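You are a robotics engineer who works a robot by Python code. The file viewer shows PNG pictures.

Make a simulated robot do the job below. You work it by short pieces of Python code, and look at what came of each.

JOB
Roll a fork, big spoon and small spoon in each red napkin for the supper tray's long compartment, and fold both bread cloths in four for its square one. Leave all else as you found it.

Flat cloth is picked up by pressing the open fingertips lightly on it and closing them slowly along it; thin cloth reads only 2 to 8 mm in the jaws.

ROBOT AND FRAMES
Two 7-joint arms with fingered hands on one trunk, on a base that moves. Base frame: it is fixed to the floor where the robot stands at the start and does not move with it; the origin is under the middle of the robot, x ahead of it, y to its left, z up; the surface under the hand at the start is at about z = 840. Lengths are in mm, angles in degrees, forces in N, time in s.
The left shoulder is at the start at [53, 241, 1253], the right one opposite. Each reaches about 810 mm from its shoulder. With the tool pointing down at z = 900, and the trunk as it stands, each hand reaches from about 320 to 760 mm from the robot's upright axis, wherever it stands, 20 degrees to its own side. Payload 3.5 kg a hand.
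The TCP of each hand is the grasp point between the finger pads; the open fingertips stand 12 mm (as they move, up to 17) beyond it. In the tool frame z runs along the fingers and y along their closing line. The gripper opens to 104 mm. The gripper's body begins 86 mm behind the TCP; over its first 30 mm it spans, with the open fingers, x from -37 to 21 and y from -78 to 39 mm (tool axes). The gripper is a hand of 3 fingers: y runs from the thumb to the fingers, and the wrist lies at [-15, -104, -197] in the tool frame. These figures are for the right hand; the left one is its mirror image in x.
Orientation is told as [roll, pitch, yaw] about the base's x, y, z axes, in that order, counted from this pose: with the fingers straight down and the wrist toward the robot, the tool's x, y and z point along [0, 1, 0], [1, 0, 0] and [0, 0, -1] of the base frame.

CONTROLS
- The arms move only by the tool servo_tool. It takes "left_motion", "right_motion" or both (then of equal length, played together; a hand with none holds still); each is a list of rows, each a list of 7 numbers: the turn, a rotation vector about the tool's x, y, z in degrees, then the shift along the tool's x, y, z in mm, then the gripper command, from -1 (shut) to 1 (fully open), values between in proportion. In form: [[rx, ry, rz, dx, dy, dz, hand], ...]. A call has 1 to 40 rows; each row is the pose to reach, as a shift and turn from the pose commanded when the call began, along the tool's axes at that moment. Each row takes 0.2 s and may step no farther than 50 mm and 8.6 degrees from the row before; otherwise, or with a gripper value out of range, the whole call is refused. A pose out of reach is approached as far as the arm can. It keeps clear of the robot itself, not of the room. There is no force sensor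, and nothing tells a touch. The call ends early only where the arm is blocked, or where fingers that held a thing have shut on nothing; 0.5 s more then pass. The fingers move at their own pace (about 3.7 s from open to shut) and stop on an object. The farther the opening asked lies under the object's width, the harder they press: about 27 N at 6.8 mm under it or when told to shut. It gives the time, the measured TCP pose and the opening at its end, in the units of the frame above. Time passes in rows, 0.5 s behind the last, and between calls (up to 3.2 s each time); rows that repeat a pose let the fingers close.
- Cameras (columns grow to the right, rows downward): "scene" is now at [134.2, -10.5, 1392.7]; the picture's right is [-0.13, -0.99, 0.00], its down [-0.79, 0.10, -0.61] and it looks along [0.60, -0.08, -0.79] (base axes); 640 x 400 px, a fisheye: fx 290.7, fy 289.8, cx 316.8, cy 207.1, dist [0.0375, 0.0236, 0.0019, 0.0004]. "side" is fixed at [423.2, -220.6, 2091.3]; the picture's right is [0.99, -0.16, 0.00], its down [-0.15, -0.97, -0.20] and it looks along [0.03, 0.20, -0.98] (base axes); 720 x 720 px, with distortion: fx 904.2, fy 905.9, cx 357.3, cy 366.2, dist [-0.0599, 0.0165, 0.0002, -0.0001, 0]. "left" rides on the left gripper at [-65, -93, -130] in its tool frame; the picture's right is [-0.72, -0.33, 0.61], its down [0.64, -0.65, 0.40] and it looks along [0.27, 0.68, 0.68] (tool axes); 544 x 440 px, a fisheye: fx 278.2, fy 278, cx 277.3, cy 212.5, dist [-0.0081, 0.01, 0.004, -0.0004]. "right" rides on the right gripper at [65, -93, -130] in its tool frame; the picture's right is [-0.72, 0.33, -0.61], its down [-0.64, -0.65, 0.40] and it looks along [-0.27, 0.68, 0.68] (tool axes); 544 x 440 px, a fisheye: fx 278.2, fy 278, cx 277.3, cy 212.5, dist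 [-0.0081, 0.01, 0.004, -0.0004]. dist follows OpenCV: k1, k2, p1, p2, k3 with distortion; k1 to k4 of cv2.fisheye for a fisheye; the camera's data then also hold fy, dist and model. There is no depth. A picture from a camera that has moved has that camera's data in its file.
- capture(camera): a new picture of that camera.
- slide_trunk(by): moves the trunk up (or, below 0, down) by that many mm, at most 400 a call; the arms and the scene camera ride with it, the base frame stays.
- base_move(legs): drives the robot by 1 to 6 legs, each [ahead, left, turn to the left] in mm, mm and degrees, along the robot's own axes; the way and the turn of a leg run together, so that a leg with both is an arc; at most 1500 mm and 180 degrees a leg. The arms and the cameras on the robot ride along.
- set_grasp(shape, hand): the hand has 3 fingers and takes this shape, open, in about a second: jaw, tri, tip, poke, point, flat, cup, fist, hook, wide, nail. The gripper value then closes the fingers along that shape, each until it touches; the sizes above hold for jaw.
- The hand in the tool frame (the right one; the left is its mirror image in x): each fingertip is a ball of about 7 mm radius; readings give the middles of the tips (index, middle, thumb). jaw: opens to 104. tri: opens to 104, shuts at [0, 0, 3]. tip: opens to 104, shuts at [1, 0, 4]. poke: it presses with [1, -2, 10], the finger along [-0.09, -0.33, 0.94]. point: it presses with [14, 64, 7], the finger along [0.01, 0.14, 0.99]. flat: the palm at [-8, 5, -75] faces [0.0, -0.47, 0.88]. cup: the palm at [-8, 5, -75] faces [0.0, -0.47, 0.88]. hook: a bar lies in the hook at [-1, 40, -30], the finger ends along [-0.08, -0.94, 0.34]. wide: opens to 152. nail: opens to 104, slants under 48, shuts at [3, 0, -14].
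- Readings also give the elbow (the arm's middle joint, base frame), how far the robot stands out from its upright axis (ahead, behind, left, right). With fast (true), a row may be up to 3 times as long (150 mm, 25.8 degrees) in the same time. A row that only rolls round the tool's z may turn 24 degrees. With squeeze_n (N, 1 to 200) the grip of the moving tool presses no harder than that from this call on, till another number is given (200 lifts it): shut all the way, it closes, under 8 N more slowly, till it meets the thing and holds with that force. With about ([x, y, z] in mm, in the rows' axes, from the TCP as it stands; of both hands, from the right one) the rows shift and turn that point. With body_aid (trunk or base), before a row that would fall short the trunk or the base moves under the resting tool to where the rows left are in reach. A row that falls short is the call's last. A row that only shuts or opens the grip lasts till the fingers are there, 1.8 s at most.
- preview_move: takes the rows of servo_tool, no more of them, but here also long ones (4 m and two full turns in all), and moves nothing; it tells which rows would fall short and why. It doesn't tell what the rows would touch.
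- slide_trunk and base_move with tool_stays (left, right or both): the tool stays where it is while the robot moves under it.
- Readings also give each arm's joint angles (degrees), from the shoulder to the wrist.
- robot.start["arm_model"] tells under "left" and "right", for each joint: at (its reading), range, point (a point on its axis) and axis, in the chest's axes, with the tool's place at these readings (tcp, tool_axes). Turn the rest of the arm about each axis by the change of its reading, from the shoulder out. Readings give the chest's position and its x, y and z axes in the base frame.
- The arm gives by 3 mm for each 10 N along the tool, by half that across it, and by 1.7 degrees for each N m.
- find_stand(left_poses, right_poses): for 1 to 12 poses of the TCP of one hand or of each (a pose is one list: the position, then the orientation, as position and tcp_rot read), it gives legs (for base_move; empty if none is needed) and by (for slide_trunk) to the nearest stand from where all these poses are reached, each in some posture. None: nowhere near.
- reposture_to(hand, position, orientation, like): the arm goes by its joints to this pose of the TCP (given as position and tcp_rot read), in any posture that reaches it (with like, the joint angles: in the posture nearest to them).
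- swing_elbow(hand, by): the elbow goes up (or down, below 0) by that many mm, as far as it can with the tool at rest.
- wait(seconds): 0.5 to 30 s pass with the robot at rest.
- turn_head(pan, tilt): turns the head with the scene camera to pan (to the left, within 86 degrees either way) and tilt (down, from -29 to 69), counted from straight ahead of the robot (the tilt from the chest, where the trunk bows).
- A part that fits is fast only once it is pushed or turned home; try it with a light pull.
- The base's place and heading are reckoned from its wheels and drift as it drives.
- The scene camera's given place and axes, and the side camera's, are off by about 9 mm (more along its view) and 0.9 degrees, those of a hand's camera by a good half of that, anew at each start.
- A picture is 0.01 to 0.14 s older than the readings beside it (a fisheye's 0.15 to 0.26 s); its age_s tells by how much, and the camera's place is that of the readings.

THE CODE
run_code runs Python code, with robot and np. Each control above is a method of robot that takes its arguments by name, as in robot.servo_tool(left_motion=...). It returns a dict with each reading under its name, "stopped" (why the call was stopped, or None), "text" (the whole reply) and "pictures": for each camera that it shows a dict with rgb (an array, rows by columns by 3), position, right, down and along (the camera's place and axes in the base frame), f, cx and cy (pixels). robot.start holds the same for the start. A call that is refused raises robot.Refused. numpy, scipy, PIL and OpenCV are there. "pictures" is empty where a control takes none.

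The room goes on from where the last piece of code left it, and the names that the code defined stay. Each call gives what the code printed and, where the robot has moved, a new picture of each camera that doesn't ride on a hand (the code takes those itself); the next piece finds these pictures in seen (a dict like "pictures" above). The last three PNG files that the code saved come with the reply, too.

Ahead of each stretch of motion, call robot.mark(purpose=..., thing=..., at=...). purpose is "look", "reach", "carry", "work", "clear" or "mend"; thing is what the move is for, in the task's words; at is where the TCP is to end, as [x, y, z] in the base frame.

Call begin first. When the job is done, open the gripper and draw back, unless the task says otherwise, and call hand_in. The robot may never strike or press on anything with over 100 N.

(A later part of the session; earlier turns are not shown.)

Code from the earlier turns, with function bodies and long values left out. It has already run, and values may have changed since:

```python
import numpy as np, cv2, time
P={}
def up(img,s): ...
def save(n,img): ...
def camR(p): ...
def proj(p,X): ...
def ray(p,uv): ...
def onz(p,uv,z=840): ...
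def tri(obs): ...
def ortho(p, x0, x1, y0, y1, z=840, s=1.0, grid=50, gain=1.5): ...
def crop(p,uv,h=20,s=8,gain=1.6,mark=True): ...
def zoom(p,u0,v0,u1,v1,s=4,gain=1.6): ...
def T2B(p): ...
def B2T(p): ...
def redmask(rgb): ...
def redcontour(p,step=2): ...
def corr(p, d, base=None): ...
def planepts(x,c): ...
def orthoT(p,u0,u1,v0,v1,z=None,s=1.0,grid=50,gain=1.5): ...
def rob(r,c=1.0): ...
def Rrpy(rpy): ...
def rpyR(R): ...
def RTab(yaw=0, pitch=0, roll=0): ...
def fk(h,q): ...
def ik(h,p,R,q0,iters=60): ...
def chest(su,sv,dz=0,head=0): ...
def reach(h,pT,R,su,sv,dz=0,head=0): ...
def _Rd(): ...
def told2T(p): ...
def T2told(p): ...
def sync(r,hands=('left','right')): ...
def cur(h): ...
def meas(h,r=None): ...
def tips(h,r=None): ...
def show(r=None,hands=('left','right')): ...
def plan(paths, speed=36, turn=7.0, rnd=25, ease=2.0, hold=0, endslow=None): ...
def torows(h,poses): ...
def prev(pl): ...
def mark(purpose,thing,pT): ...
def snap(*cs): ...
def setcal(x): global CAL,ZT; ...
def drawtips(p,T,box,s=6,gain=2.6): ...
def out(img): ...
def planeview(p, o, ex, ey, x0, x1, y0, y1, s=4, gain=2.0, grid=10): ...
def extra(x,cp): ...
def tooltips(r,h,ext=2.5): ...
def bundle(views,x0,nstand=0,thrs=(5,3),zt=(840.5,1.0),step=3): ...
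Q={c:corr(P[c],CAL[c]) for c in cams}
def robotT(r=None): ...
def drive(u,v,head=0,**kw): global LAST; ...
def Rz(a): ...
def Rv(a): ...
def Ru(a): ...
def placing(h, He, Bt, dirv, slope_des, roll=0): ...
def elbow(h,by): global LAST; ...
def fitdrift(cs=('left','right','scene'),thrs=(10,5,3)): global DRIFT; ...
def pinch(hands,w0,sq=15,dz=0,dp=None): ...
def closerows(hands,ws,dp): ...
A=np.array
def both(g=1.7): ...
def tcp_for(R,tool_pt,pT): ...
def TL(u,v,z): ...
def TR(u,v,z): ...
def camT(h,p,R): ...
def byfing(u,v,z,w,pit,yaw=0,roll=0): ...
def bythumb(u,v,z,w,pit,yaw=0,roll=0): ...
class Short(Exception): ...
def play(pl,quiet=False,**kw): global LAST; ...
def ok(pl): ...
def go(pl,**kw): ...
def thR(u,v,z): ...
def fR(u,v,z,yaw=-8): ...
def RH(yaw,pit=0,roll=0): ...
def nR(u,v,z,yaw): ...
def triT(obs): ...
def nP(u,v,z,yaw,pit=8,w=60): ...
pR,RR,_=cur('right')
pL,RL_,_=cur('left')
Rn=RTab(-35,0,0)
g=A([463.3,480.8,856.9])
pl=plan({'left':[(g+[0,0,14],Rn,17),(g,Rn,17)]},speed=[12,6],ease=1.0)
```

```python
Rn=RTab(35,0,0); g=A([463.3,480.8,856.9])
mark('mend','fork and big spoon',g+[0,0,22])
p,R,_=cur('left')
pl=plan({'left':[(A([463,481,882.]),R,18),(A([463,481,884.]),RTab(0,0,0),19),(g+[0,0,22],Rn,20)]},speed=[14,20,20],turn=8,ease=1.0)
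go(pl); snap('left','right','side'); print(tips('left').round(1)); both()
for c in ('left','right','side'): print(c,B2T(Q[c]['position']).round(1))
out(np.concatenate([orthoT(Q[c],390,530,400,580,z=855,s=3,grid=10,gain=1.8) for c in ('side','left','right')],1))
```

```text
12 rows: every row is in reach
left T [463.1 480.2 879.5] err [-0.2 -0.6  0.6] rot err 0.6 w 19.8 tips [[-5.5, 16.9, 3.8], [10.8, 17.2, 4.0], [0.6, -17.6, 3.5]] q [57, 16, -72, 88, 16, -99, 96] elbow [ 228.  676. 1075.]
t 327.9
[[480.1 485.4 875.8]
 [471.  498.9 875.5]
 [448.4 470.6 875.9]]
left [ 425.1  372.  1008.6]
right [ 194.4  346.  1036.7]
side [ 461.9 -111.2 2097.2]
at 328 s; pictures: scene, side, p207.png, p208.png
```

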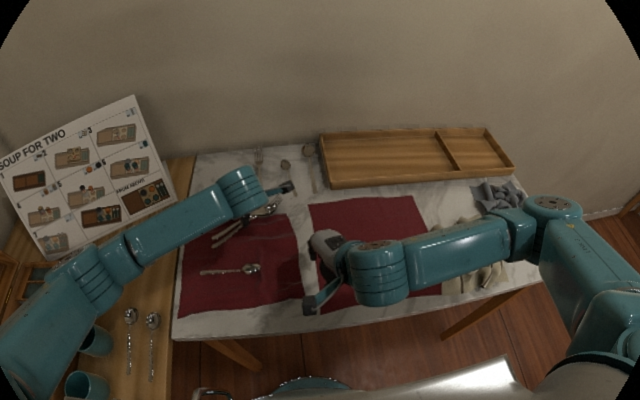

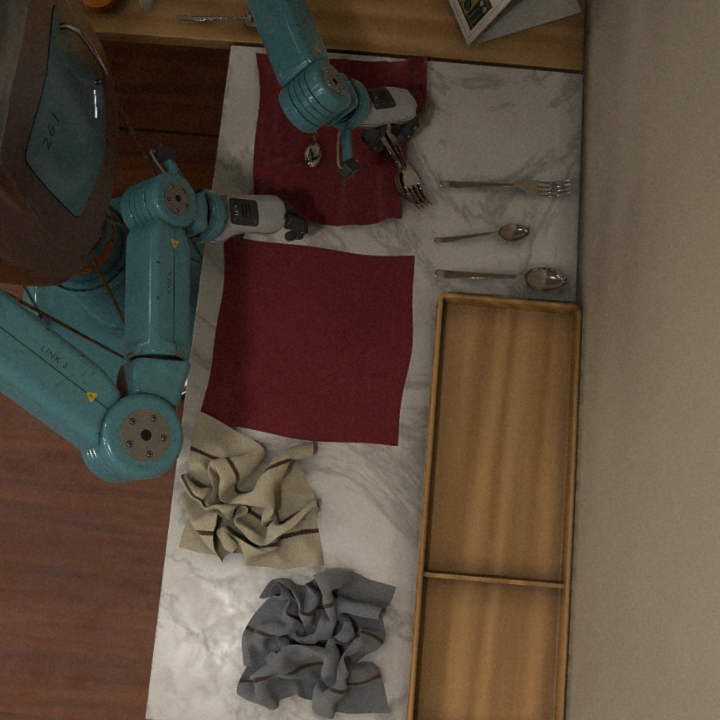

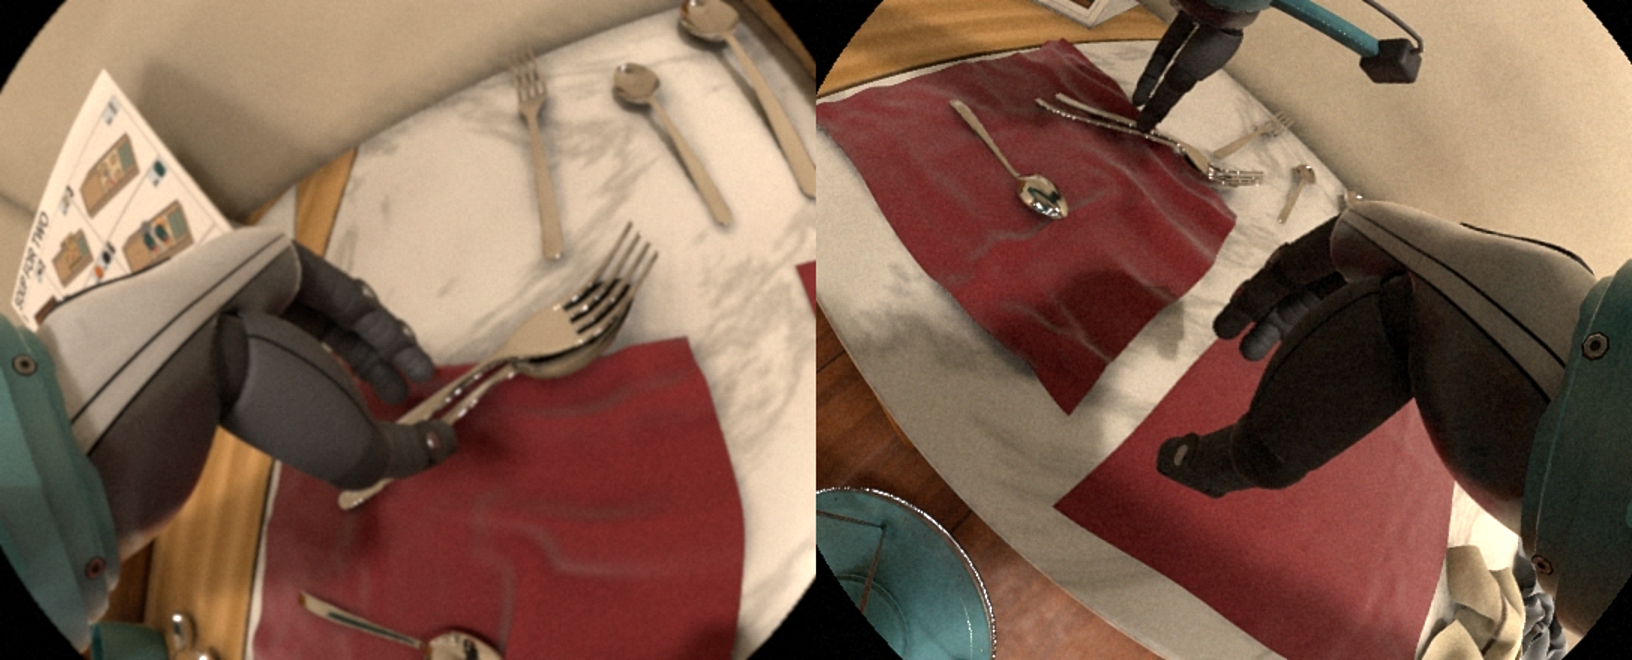

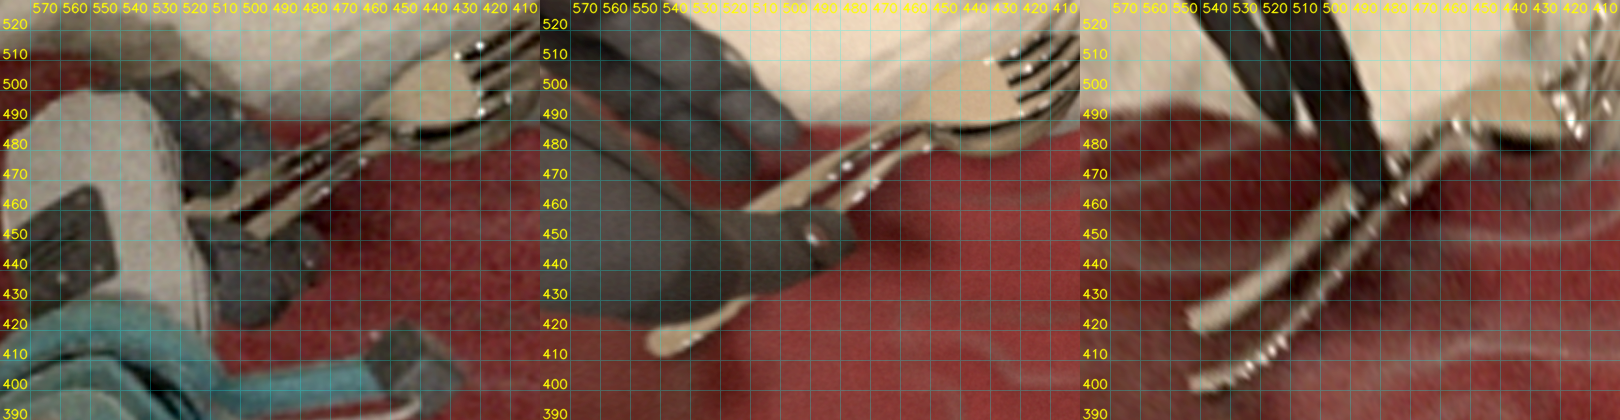

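```python
out(np.concatenate([orthoT(Q[c],440,520,420,510,z=854,s=6,grid=10,gain=1.8) for c in ('side','left','right')],1))
```

```text
at 328 s; pictures: p209.png
```

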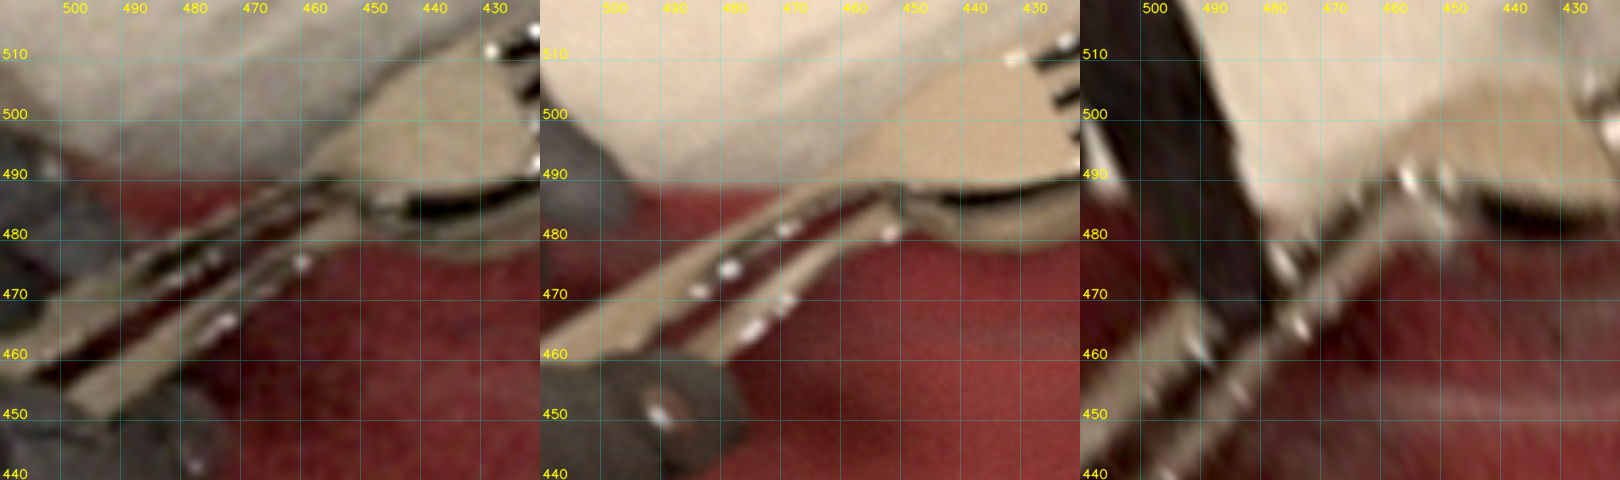

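```python
Rn=RTab(32,0,0); g=A([478.3,467.8,857.8])
mark('mend','fork and big spoon',g)
pl=plan({'left':[(g+[0,0,15],Rn,27),(g,Rn,27)]},speed=[12,6],ease=1.0)
go(pl); print(tips('left').round(1))
p,R=meas('left')
if abs(p[2]-g[2])<1.5:
    r=play({'left':[(g,Rn,20),(g,Rn,15),(g,Rn,0),(g,Rn,0)]},squeeze_n=8)
snap('left','right'); 
out(zoom(P['left'],200,130,460,360,4,1.8)); out(zoom(P['right'],125,50,315,150,6,1.8))
```

```text
6 rows: every row is in reach
left T [478.4 466.5 858.8] err [ 0.1 -1.3  1. ] rot err 0.3 w 26.7 tips [[-5.5, 20.4, 3.9], [11.0, 21.2, 4.2], [0.4, -21.4, 3.2]] q [57, 13, -73, 80, 15, -92, 93] elbow [ 229.  659. 1073.]
t 329.3
[[498.6 472.6 855. ]
 [490.5 487.  854.6]
 [460.1 455.4 855.6]]
left T [478.4 466.4 859.4] err [ 0.1 -1.4  1.6] rot err 0.4 w 12.7 tips [[-5.8, 11.6, 4.0], [10.8, 12.6, 2.8], [-0.4, -12.1, 1.9]] q [57, 13, -73, 80, 15, -92, 93] elbow [ 229.  659. 1073.]
t 336.0
at 336 s; pictures: scene, side, p210.png, p211.png
```

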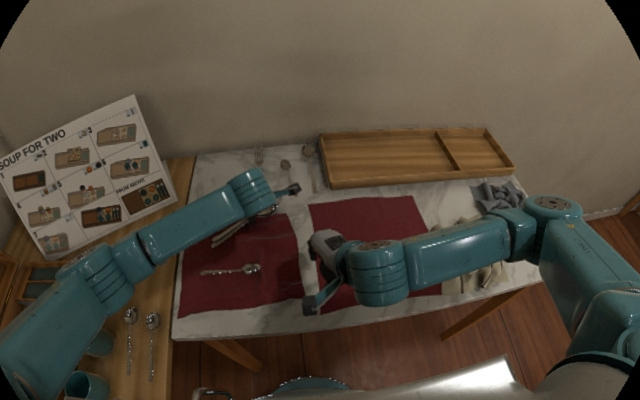

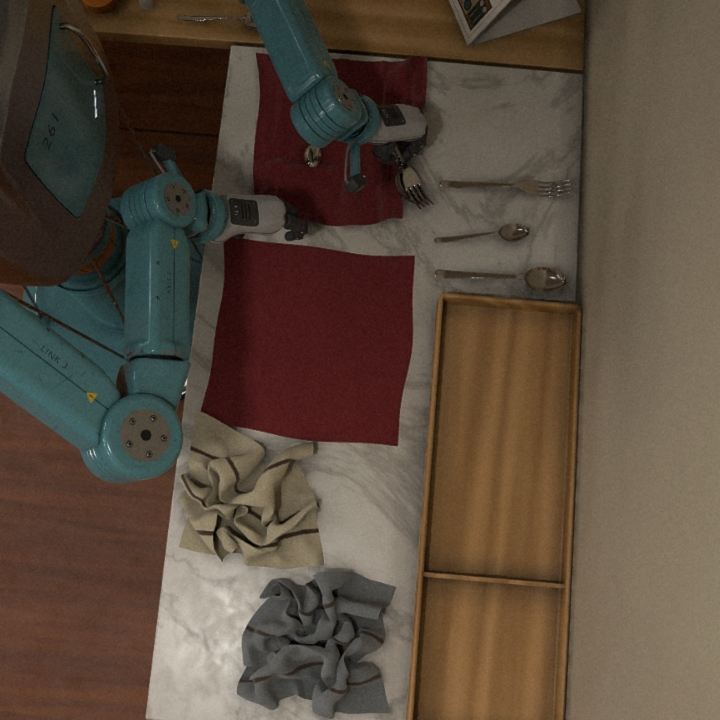

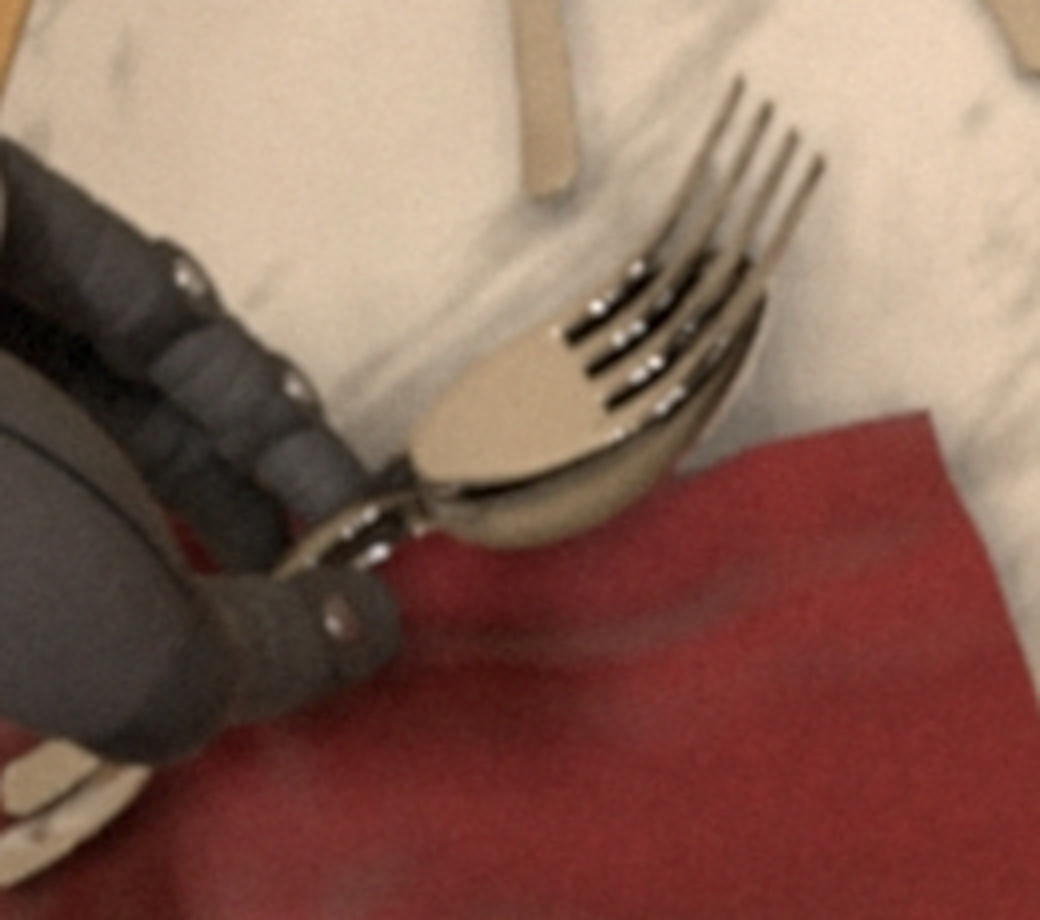

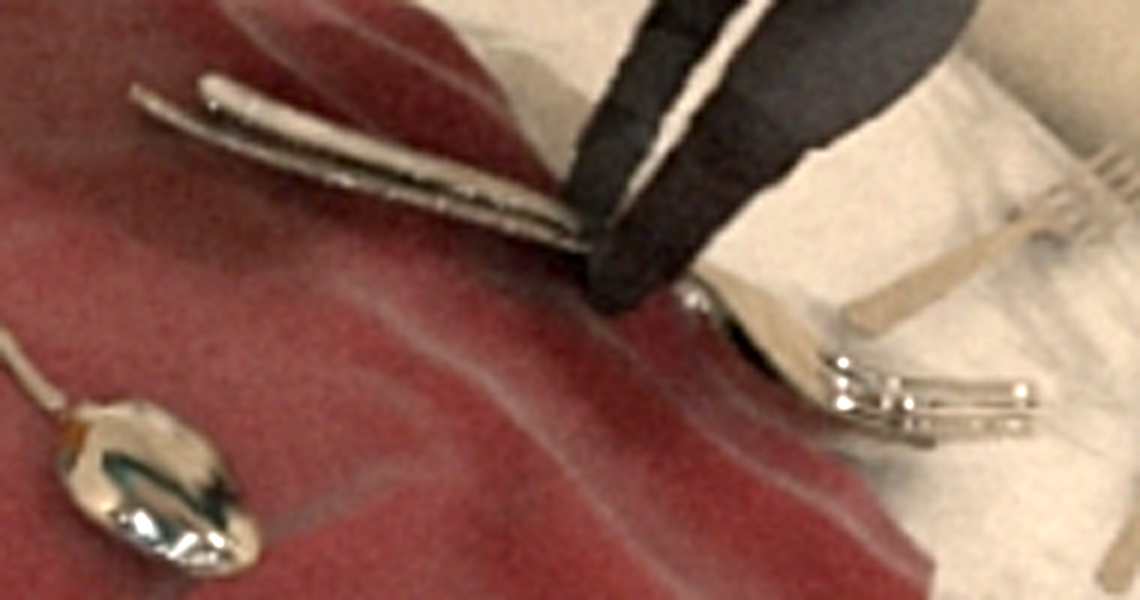

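```python
p,R,_=cur('left')
mark('mend','fork and big spoon',[367,474,862])
pl=plan({'left':[(p+[0,0,10],R,0)]},speed=3,ease=1.0)
go(pl); snap('left','right'); 
out(zoom(P['left'],200,130,460,360,4,1.8)); out(zoom(P['right'],125,40,315,150,6,1.8))
```

```text
5 rows: every row is in reach
left T [478.1 466.4 868.7] err [-0.2 -1.4  0.9] rot err 0.4 w 9.0 tips [[-6.4, 6.4, 2.0], [10.1, 9.6, 1.9], [-1.1, -5.1, 1.1]] q [58, 13, -72, 82, 16, -94, 93] elbow [ 231.  660. 1075.]
t 337.5
at 338 s; pictures: scene, side, p212.png, p213.png
```

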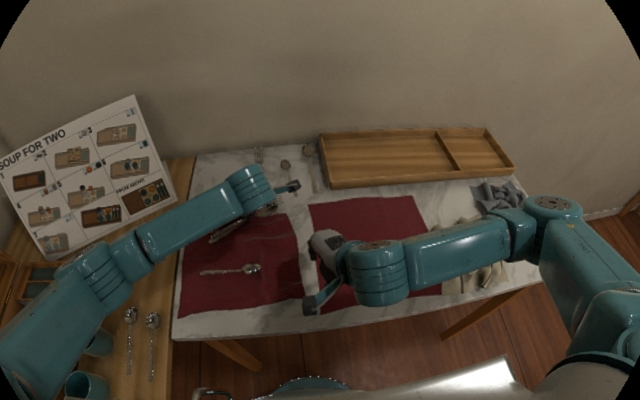

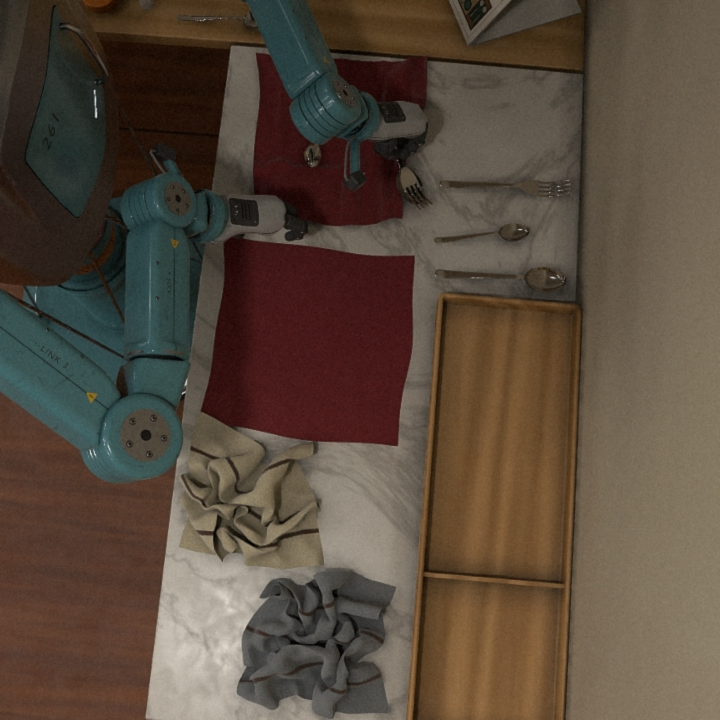

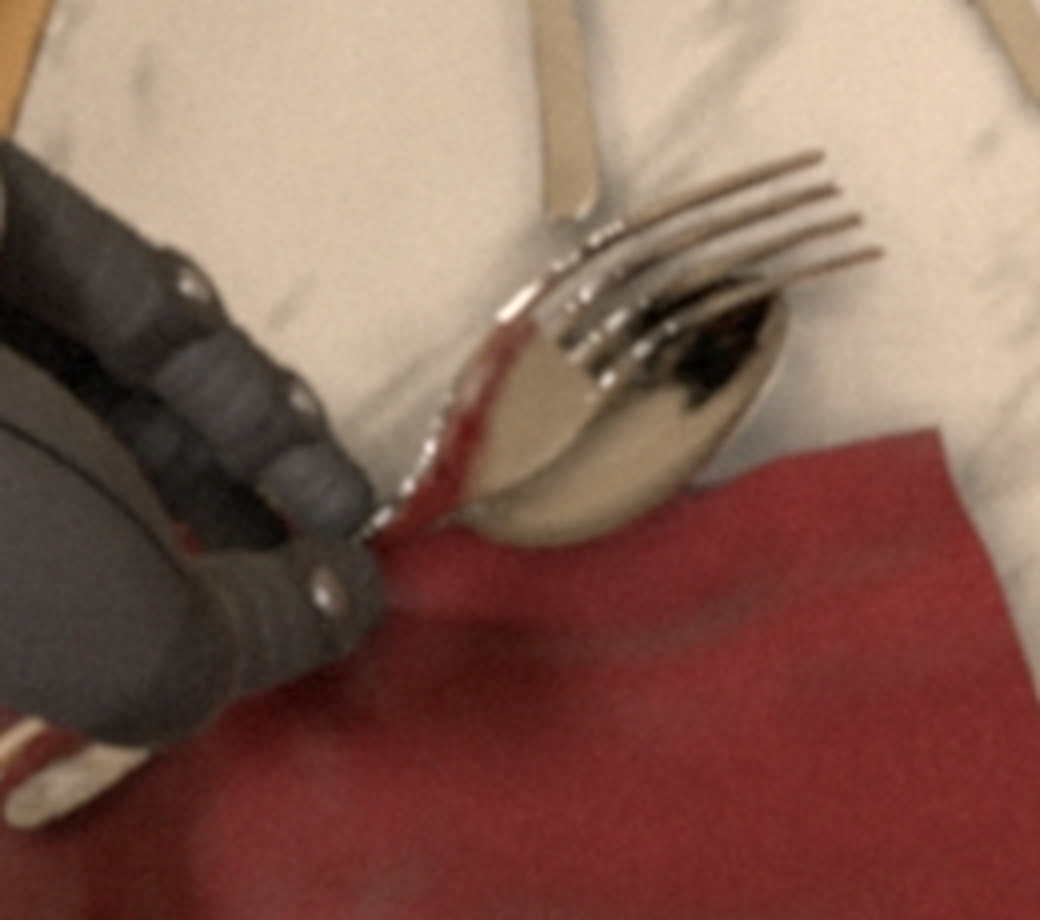

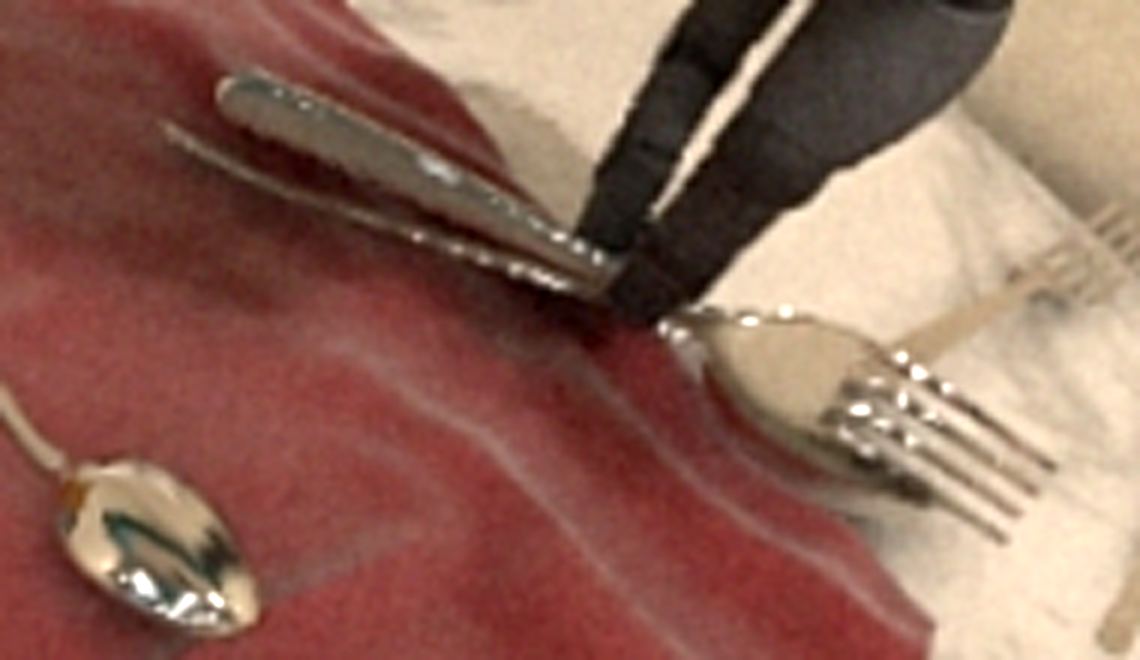

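```python
pL,RL_,_=cur('left'); pR,RR,_=cur('right')
mark('mend','big spoon',[505,430,885])
pl=plan({'left':[(pL+[0,0,14],RL_,0),(A([474,520,890.]),RTab(10,0,-3),0),(A([470,570,890.]),RTab(-12,0,-6),0),(A([470,570,890.]),RTab(-12,0,-6),0)],
         'right':[(pR,RR,50),(A([350,330,905.]),RTab(18,0,4),40),(A([440,375,900.]),RTab(28,0,2),30),(A([505,428,885.]),RTab(33,0,0),26)]},speed=[6,22,26,26],turn=5)
go(pl); snap('left','right','side'); both()
out(np.concatenate([orthoT(Q[c],400,540,380,560,z=850,s=3,grid=10,gain=1.8) for c in ('side','left','right')],1))
```

```text
17 rows: every row is in reach
left T [469.7 568.9 890.4] err [-0.3 -1.1  0.4] rot err 0.4 w 0.0 tips [[-6.3, 4.6, 4.7], [10.8, 4.9, 2.6], [1.1, -5.2, 3.1]] q [59, 47, -73, 100, 40, -52, 50] elbow [ 174.  821. 1125.]
right T [505.4 427.6 885.4] err [ 0.4 -0.4  0.4] rot err 0.0 w 26.7 tips [[5.9, 19.6, 3.9], [-11.2, 19.6, 3.5], [-0.2, -21.0, 3.0]] q [76, 6, -93, 65, 51, -46, 40] elbow [ 273.  135. 1151.]
t 341.6
at 342 s; pictures: scene, side, p214.png, p215.png
```

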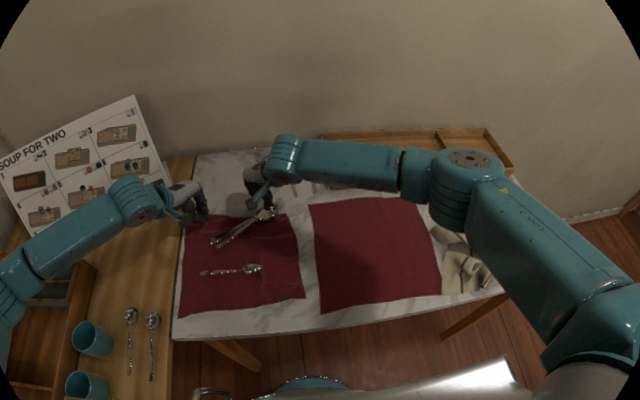

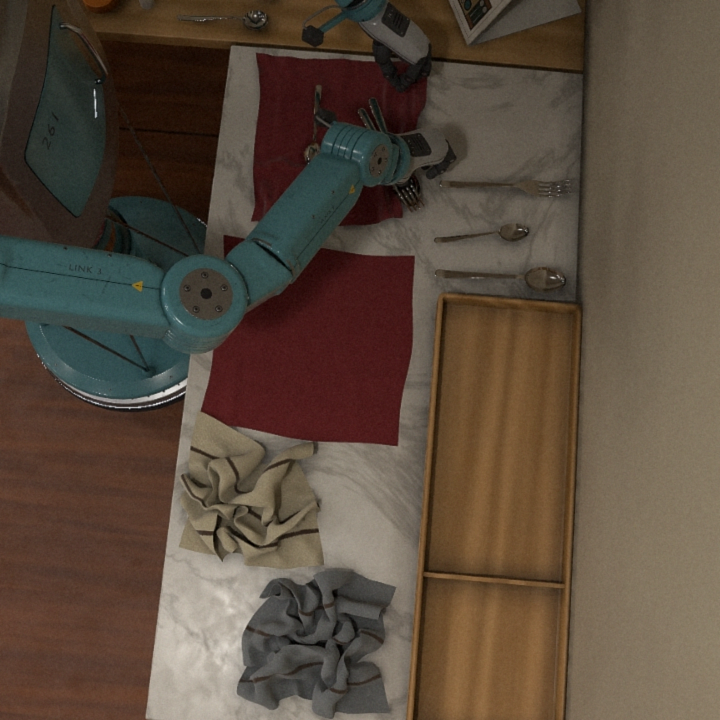

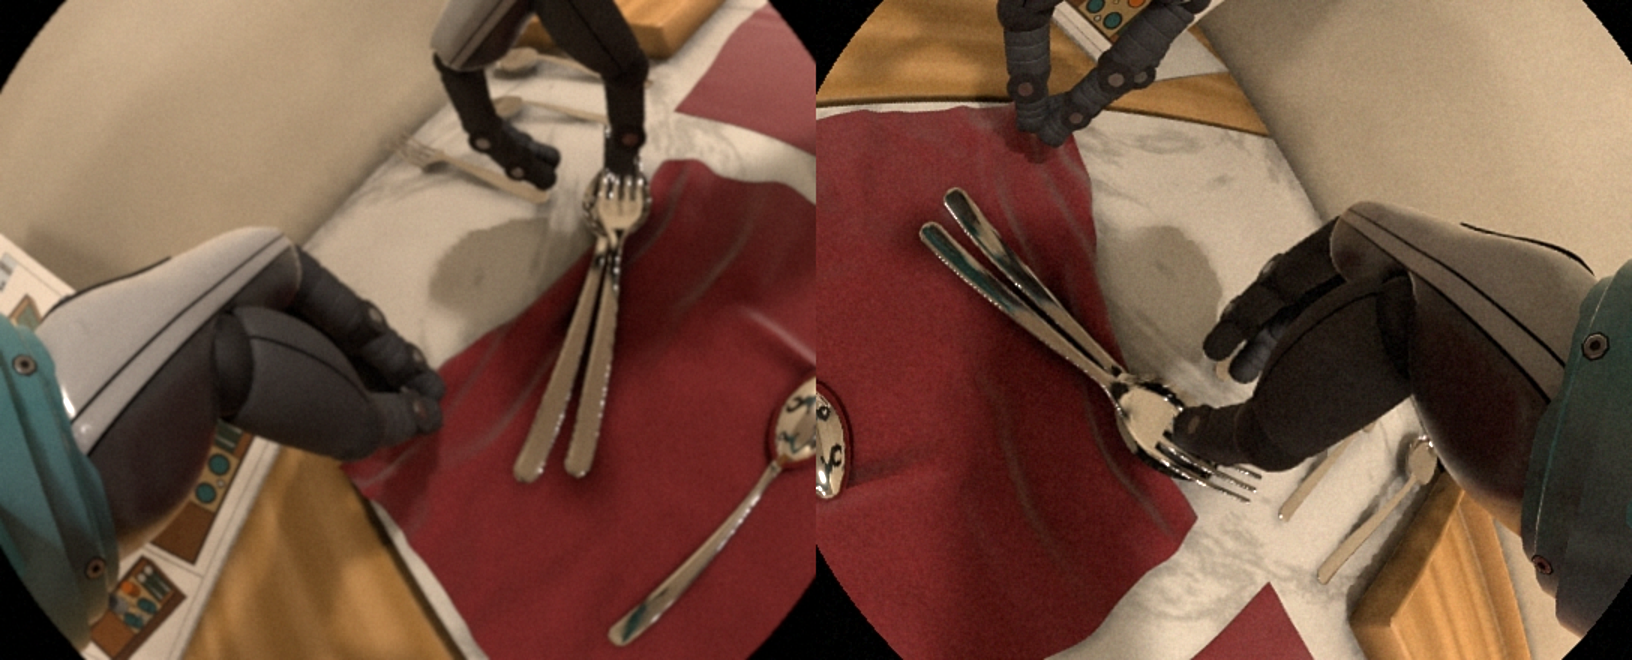

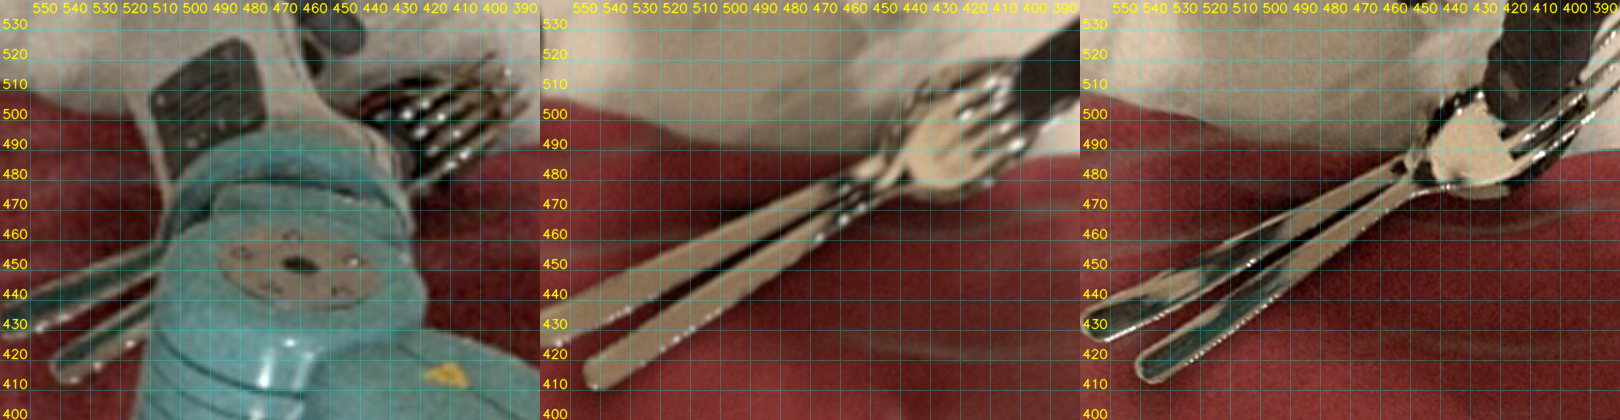

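```python
out(zoom(P['left'],370,90,460,190,9,1.7)); out(zoom(P['right'],180,220,310,345,7,1.8))
out(np.concatenate([orthoT(Q[c],455,535,385,465,z=851,s=6.5,grid=10,gain=1.8) for c in ('side','left','right')],1))
for c in ('left','right','side'): print(c,B2T(Q[c]['position']).round(1))
```

```text
left [ 363.1  535.7 1023.1]
right [ 392.5  425.9 1014.2]
side [ 461.9 -111.2 2097.2]
at 342 s; pictures: p216.png, p217.png, p218.png
```

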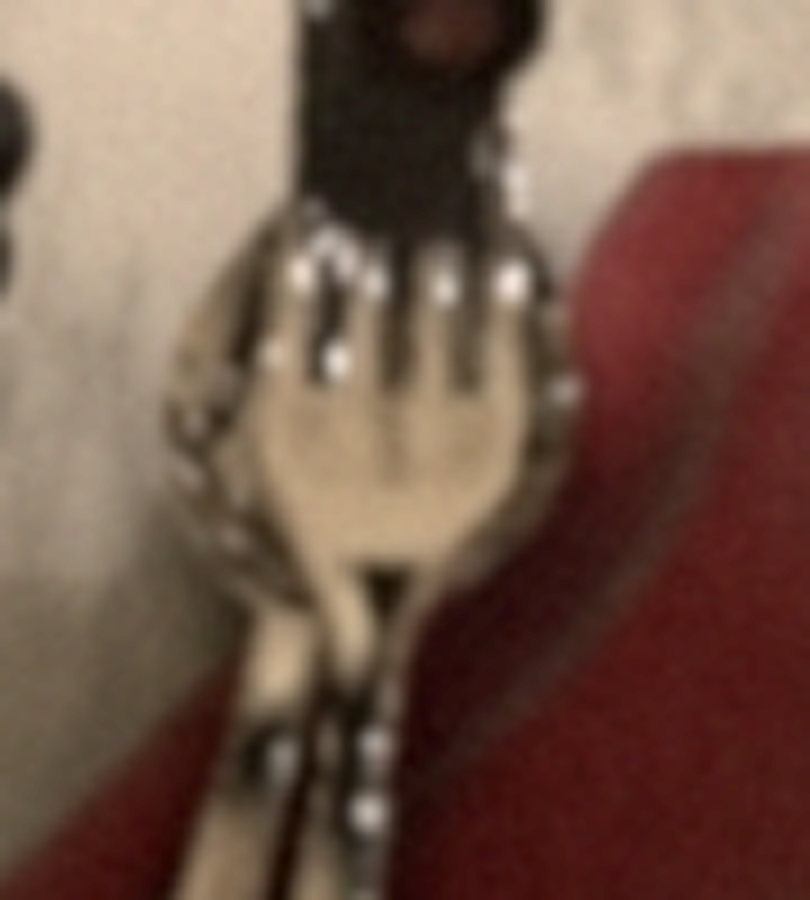

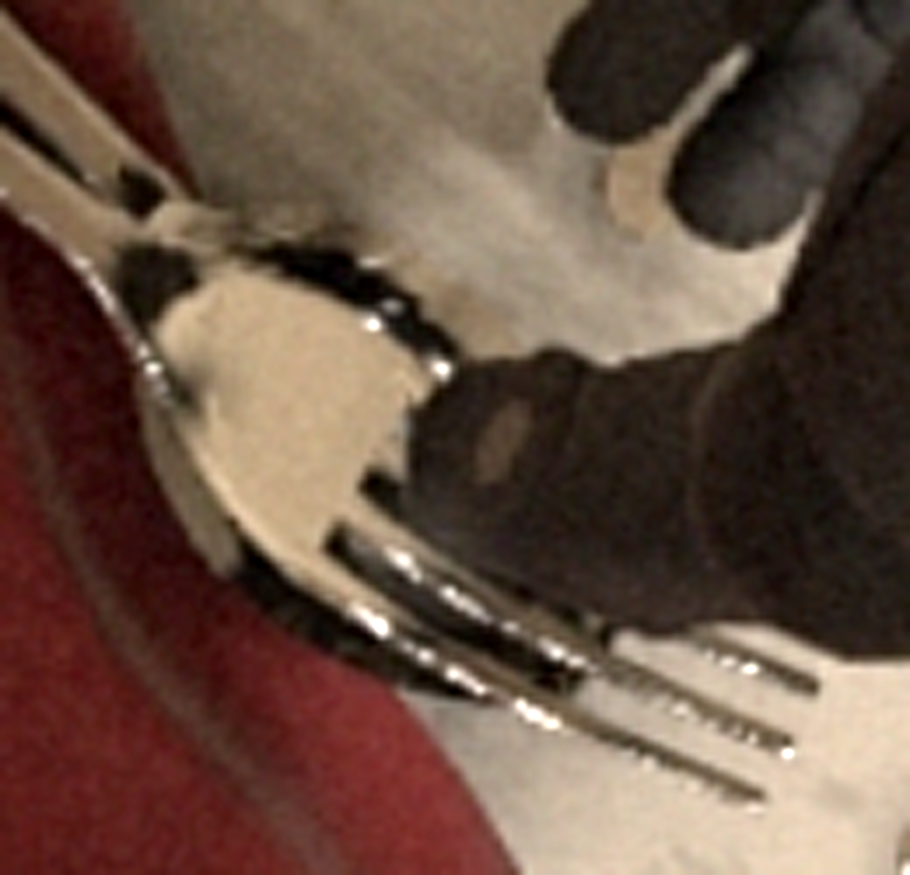

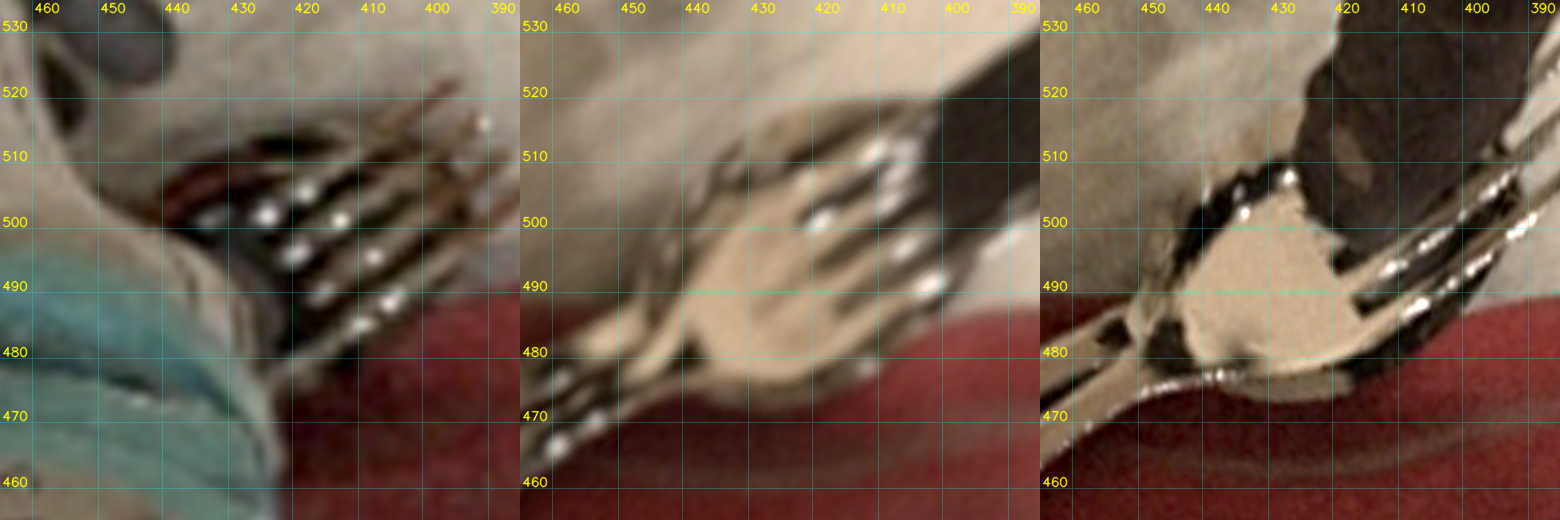

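```python
Rn=RTab(27,0,0); g=A([495.6,423.6,853.7])
mark('mend','big spoon with fork',g)
pl=plan({'right':[(g+[0,0,24],Rn,49),(g,Rn,49)]},speed=[12,7],ease=1.0)
go(pl); print(tips('right').round(1)); snap('left','right')
out(zoom(P['left'],340,60,490,190,7,1.7)); out(zoom(P['right'],200,190,360,345,6,1.8))
```

```text
9 rows: every row is in reach
right T [495.9 423.5 853.6] err [ 0.3 -0.1 -0.1] rot err 0.1 w 47.1 tips [[6.8, 31.7, 3.9], [-10.8, 30.3, 3.9], [-0.8, -31.4, 3.1]] q [73, 6, -95, 66, 43, -47, 51] elbow [ 266.  137. 1134.]
t 343.9
[[521.  443.9 849.8]
 [527.8 427.6 849.8]
 [468.3 408.5 850.4]]
at 344 s; pictures: scene, side, p219.png, p220.png
```

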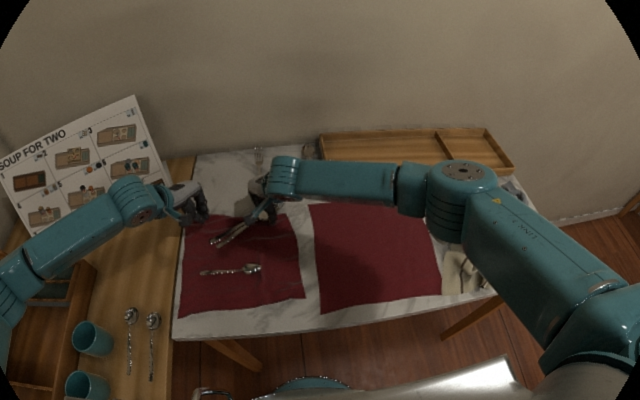

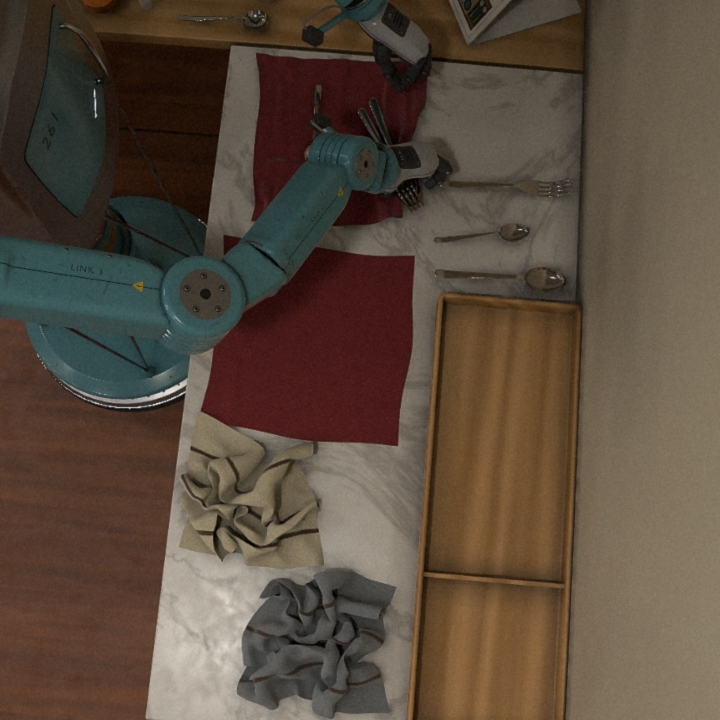

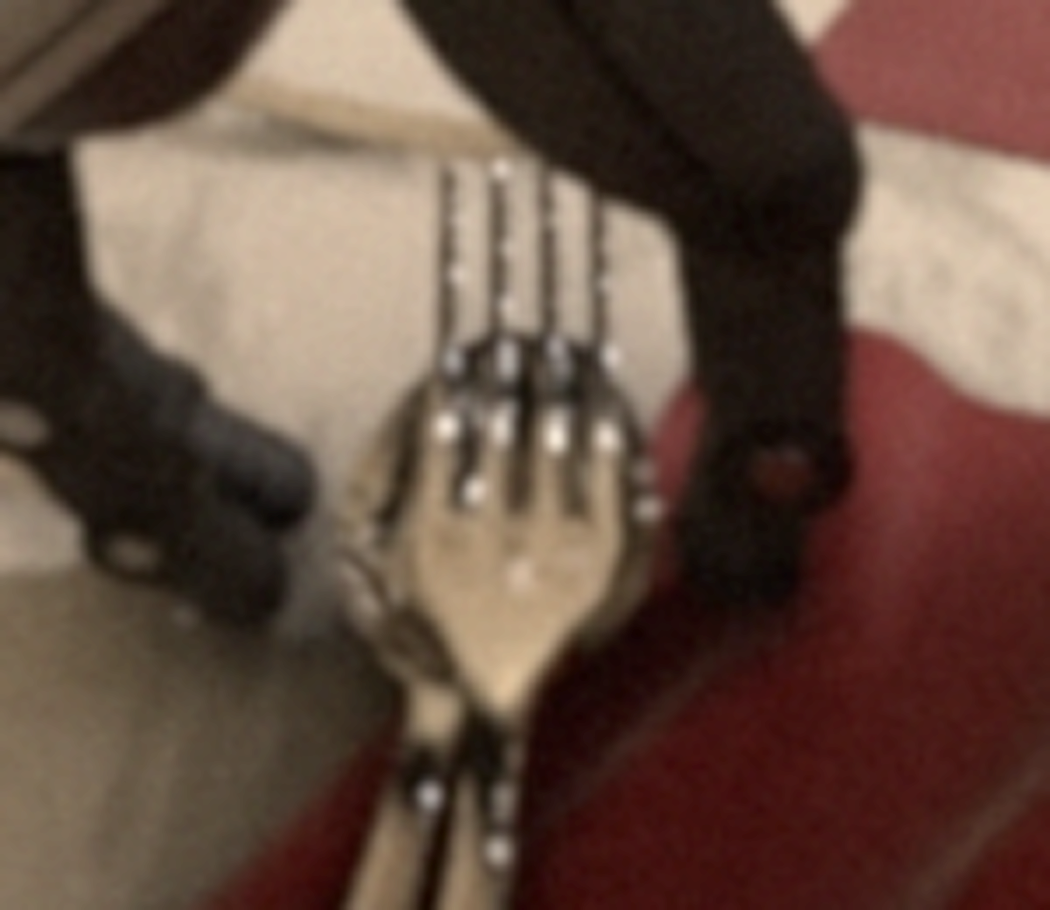

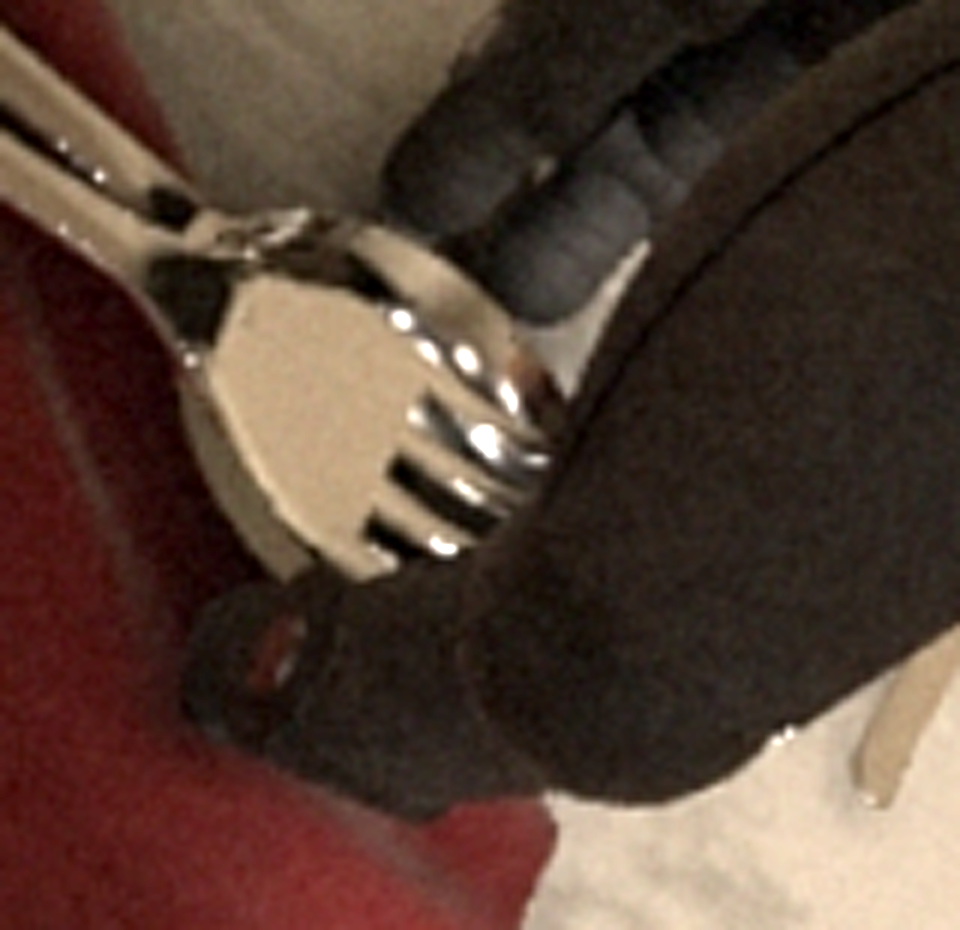

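```python
p,R,_=cur('right')
r=play({'right':[(p,R,42),(p,R,35),(p,R,35)]},squeeze_n=6)
snap('left','right'); out(zoom(P['left'],340,60,490,190,7,1.7))
if r['right_opening']>35.5 if 'right_opening' in r else True:
    pl=plan({'right':[(p+[0,0,8],R,35)]},speed=3,ease=1.0); go(pl)
    snap('left','right'); out(zoom(P['left'],340,60,490,190,7,1.7)); out(zoom(P['right'],100,100,360,345,4,1.8))
print([k for k in r if 'right' in k])
```

```text
right T [495.8 423.6 853.8] err [ 0.2 -0.   0.1] rot err 0.1 w 29.8 tips [[5.8, 21.7, 2.9], [-11.2, 22.7, 3.8], [0.4, -20.7, 2.0]] q [73, 6, -95, 66, 43, -47, 51] elbow [ 266.  137. 1135.]
t 345.4
4 rows: every row is in reach
right T [495.7 424.  861.6] err [ 0.1  0.4 -0.1] rot err 0.2 w 35.3 tips [[6.3, 24.8, 3.5], [-11.7, 24.2, 3.8], [0.6, -25.5, 3.3]] q [74, 6, -95, 67, 43, -48, 52] elbow [ 268.  134. 1138.]
t 346.8
['right_position', 'right_tcp_rot', 'right_width', 'right_shape', 'right_fingertips', 'right_joint angles', 'right_elbow', "right joints allow a turn about the tool's z of"]
at 347 s; pictures: scene, side, p221.png, p222.png, p223.png
```

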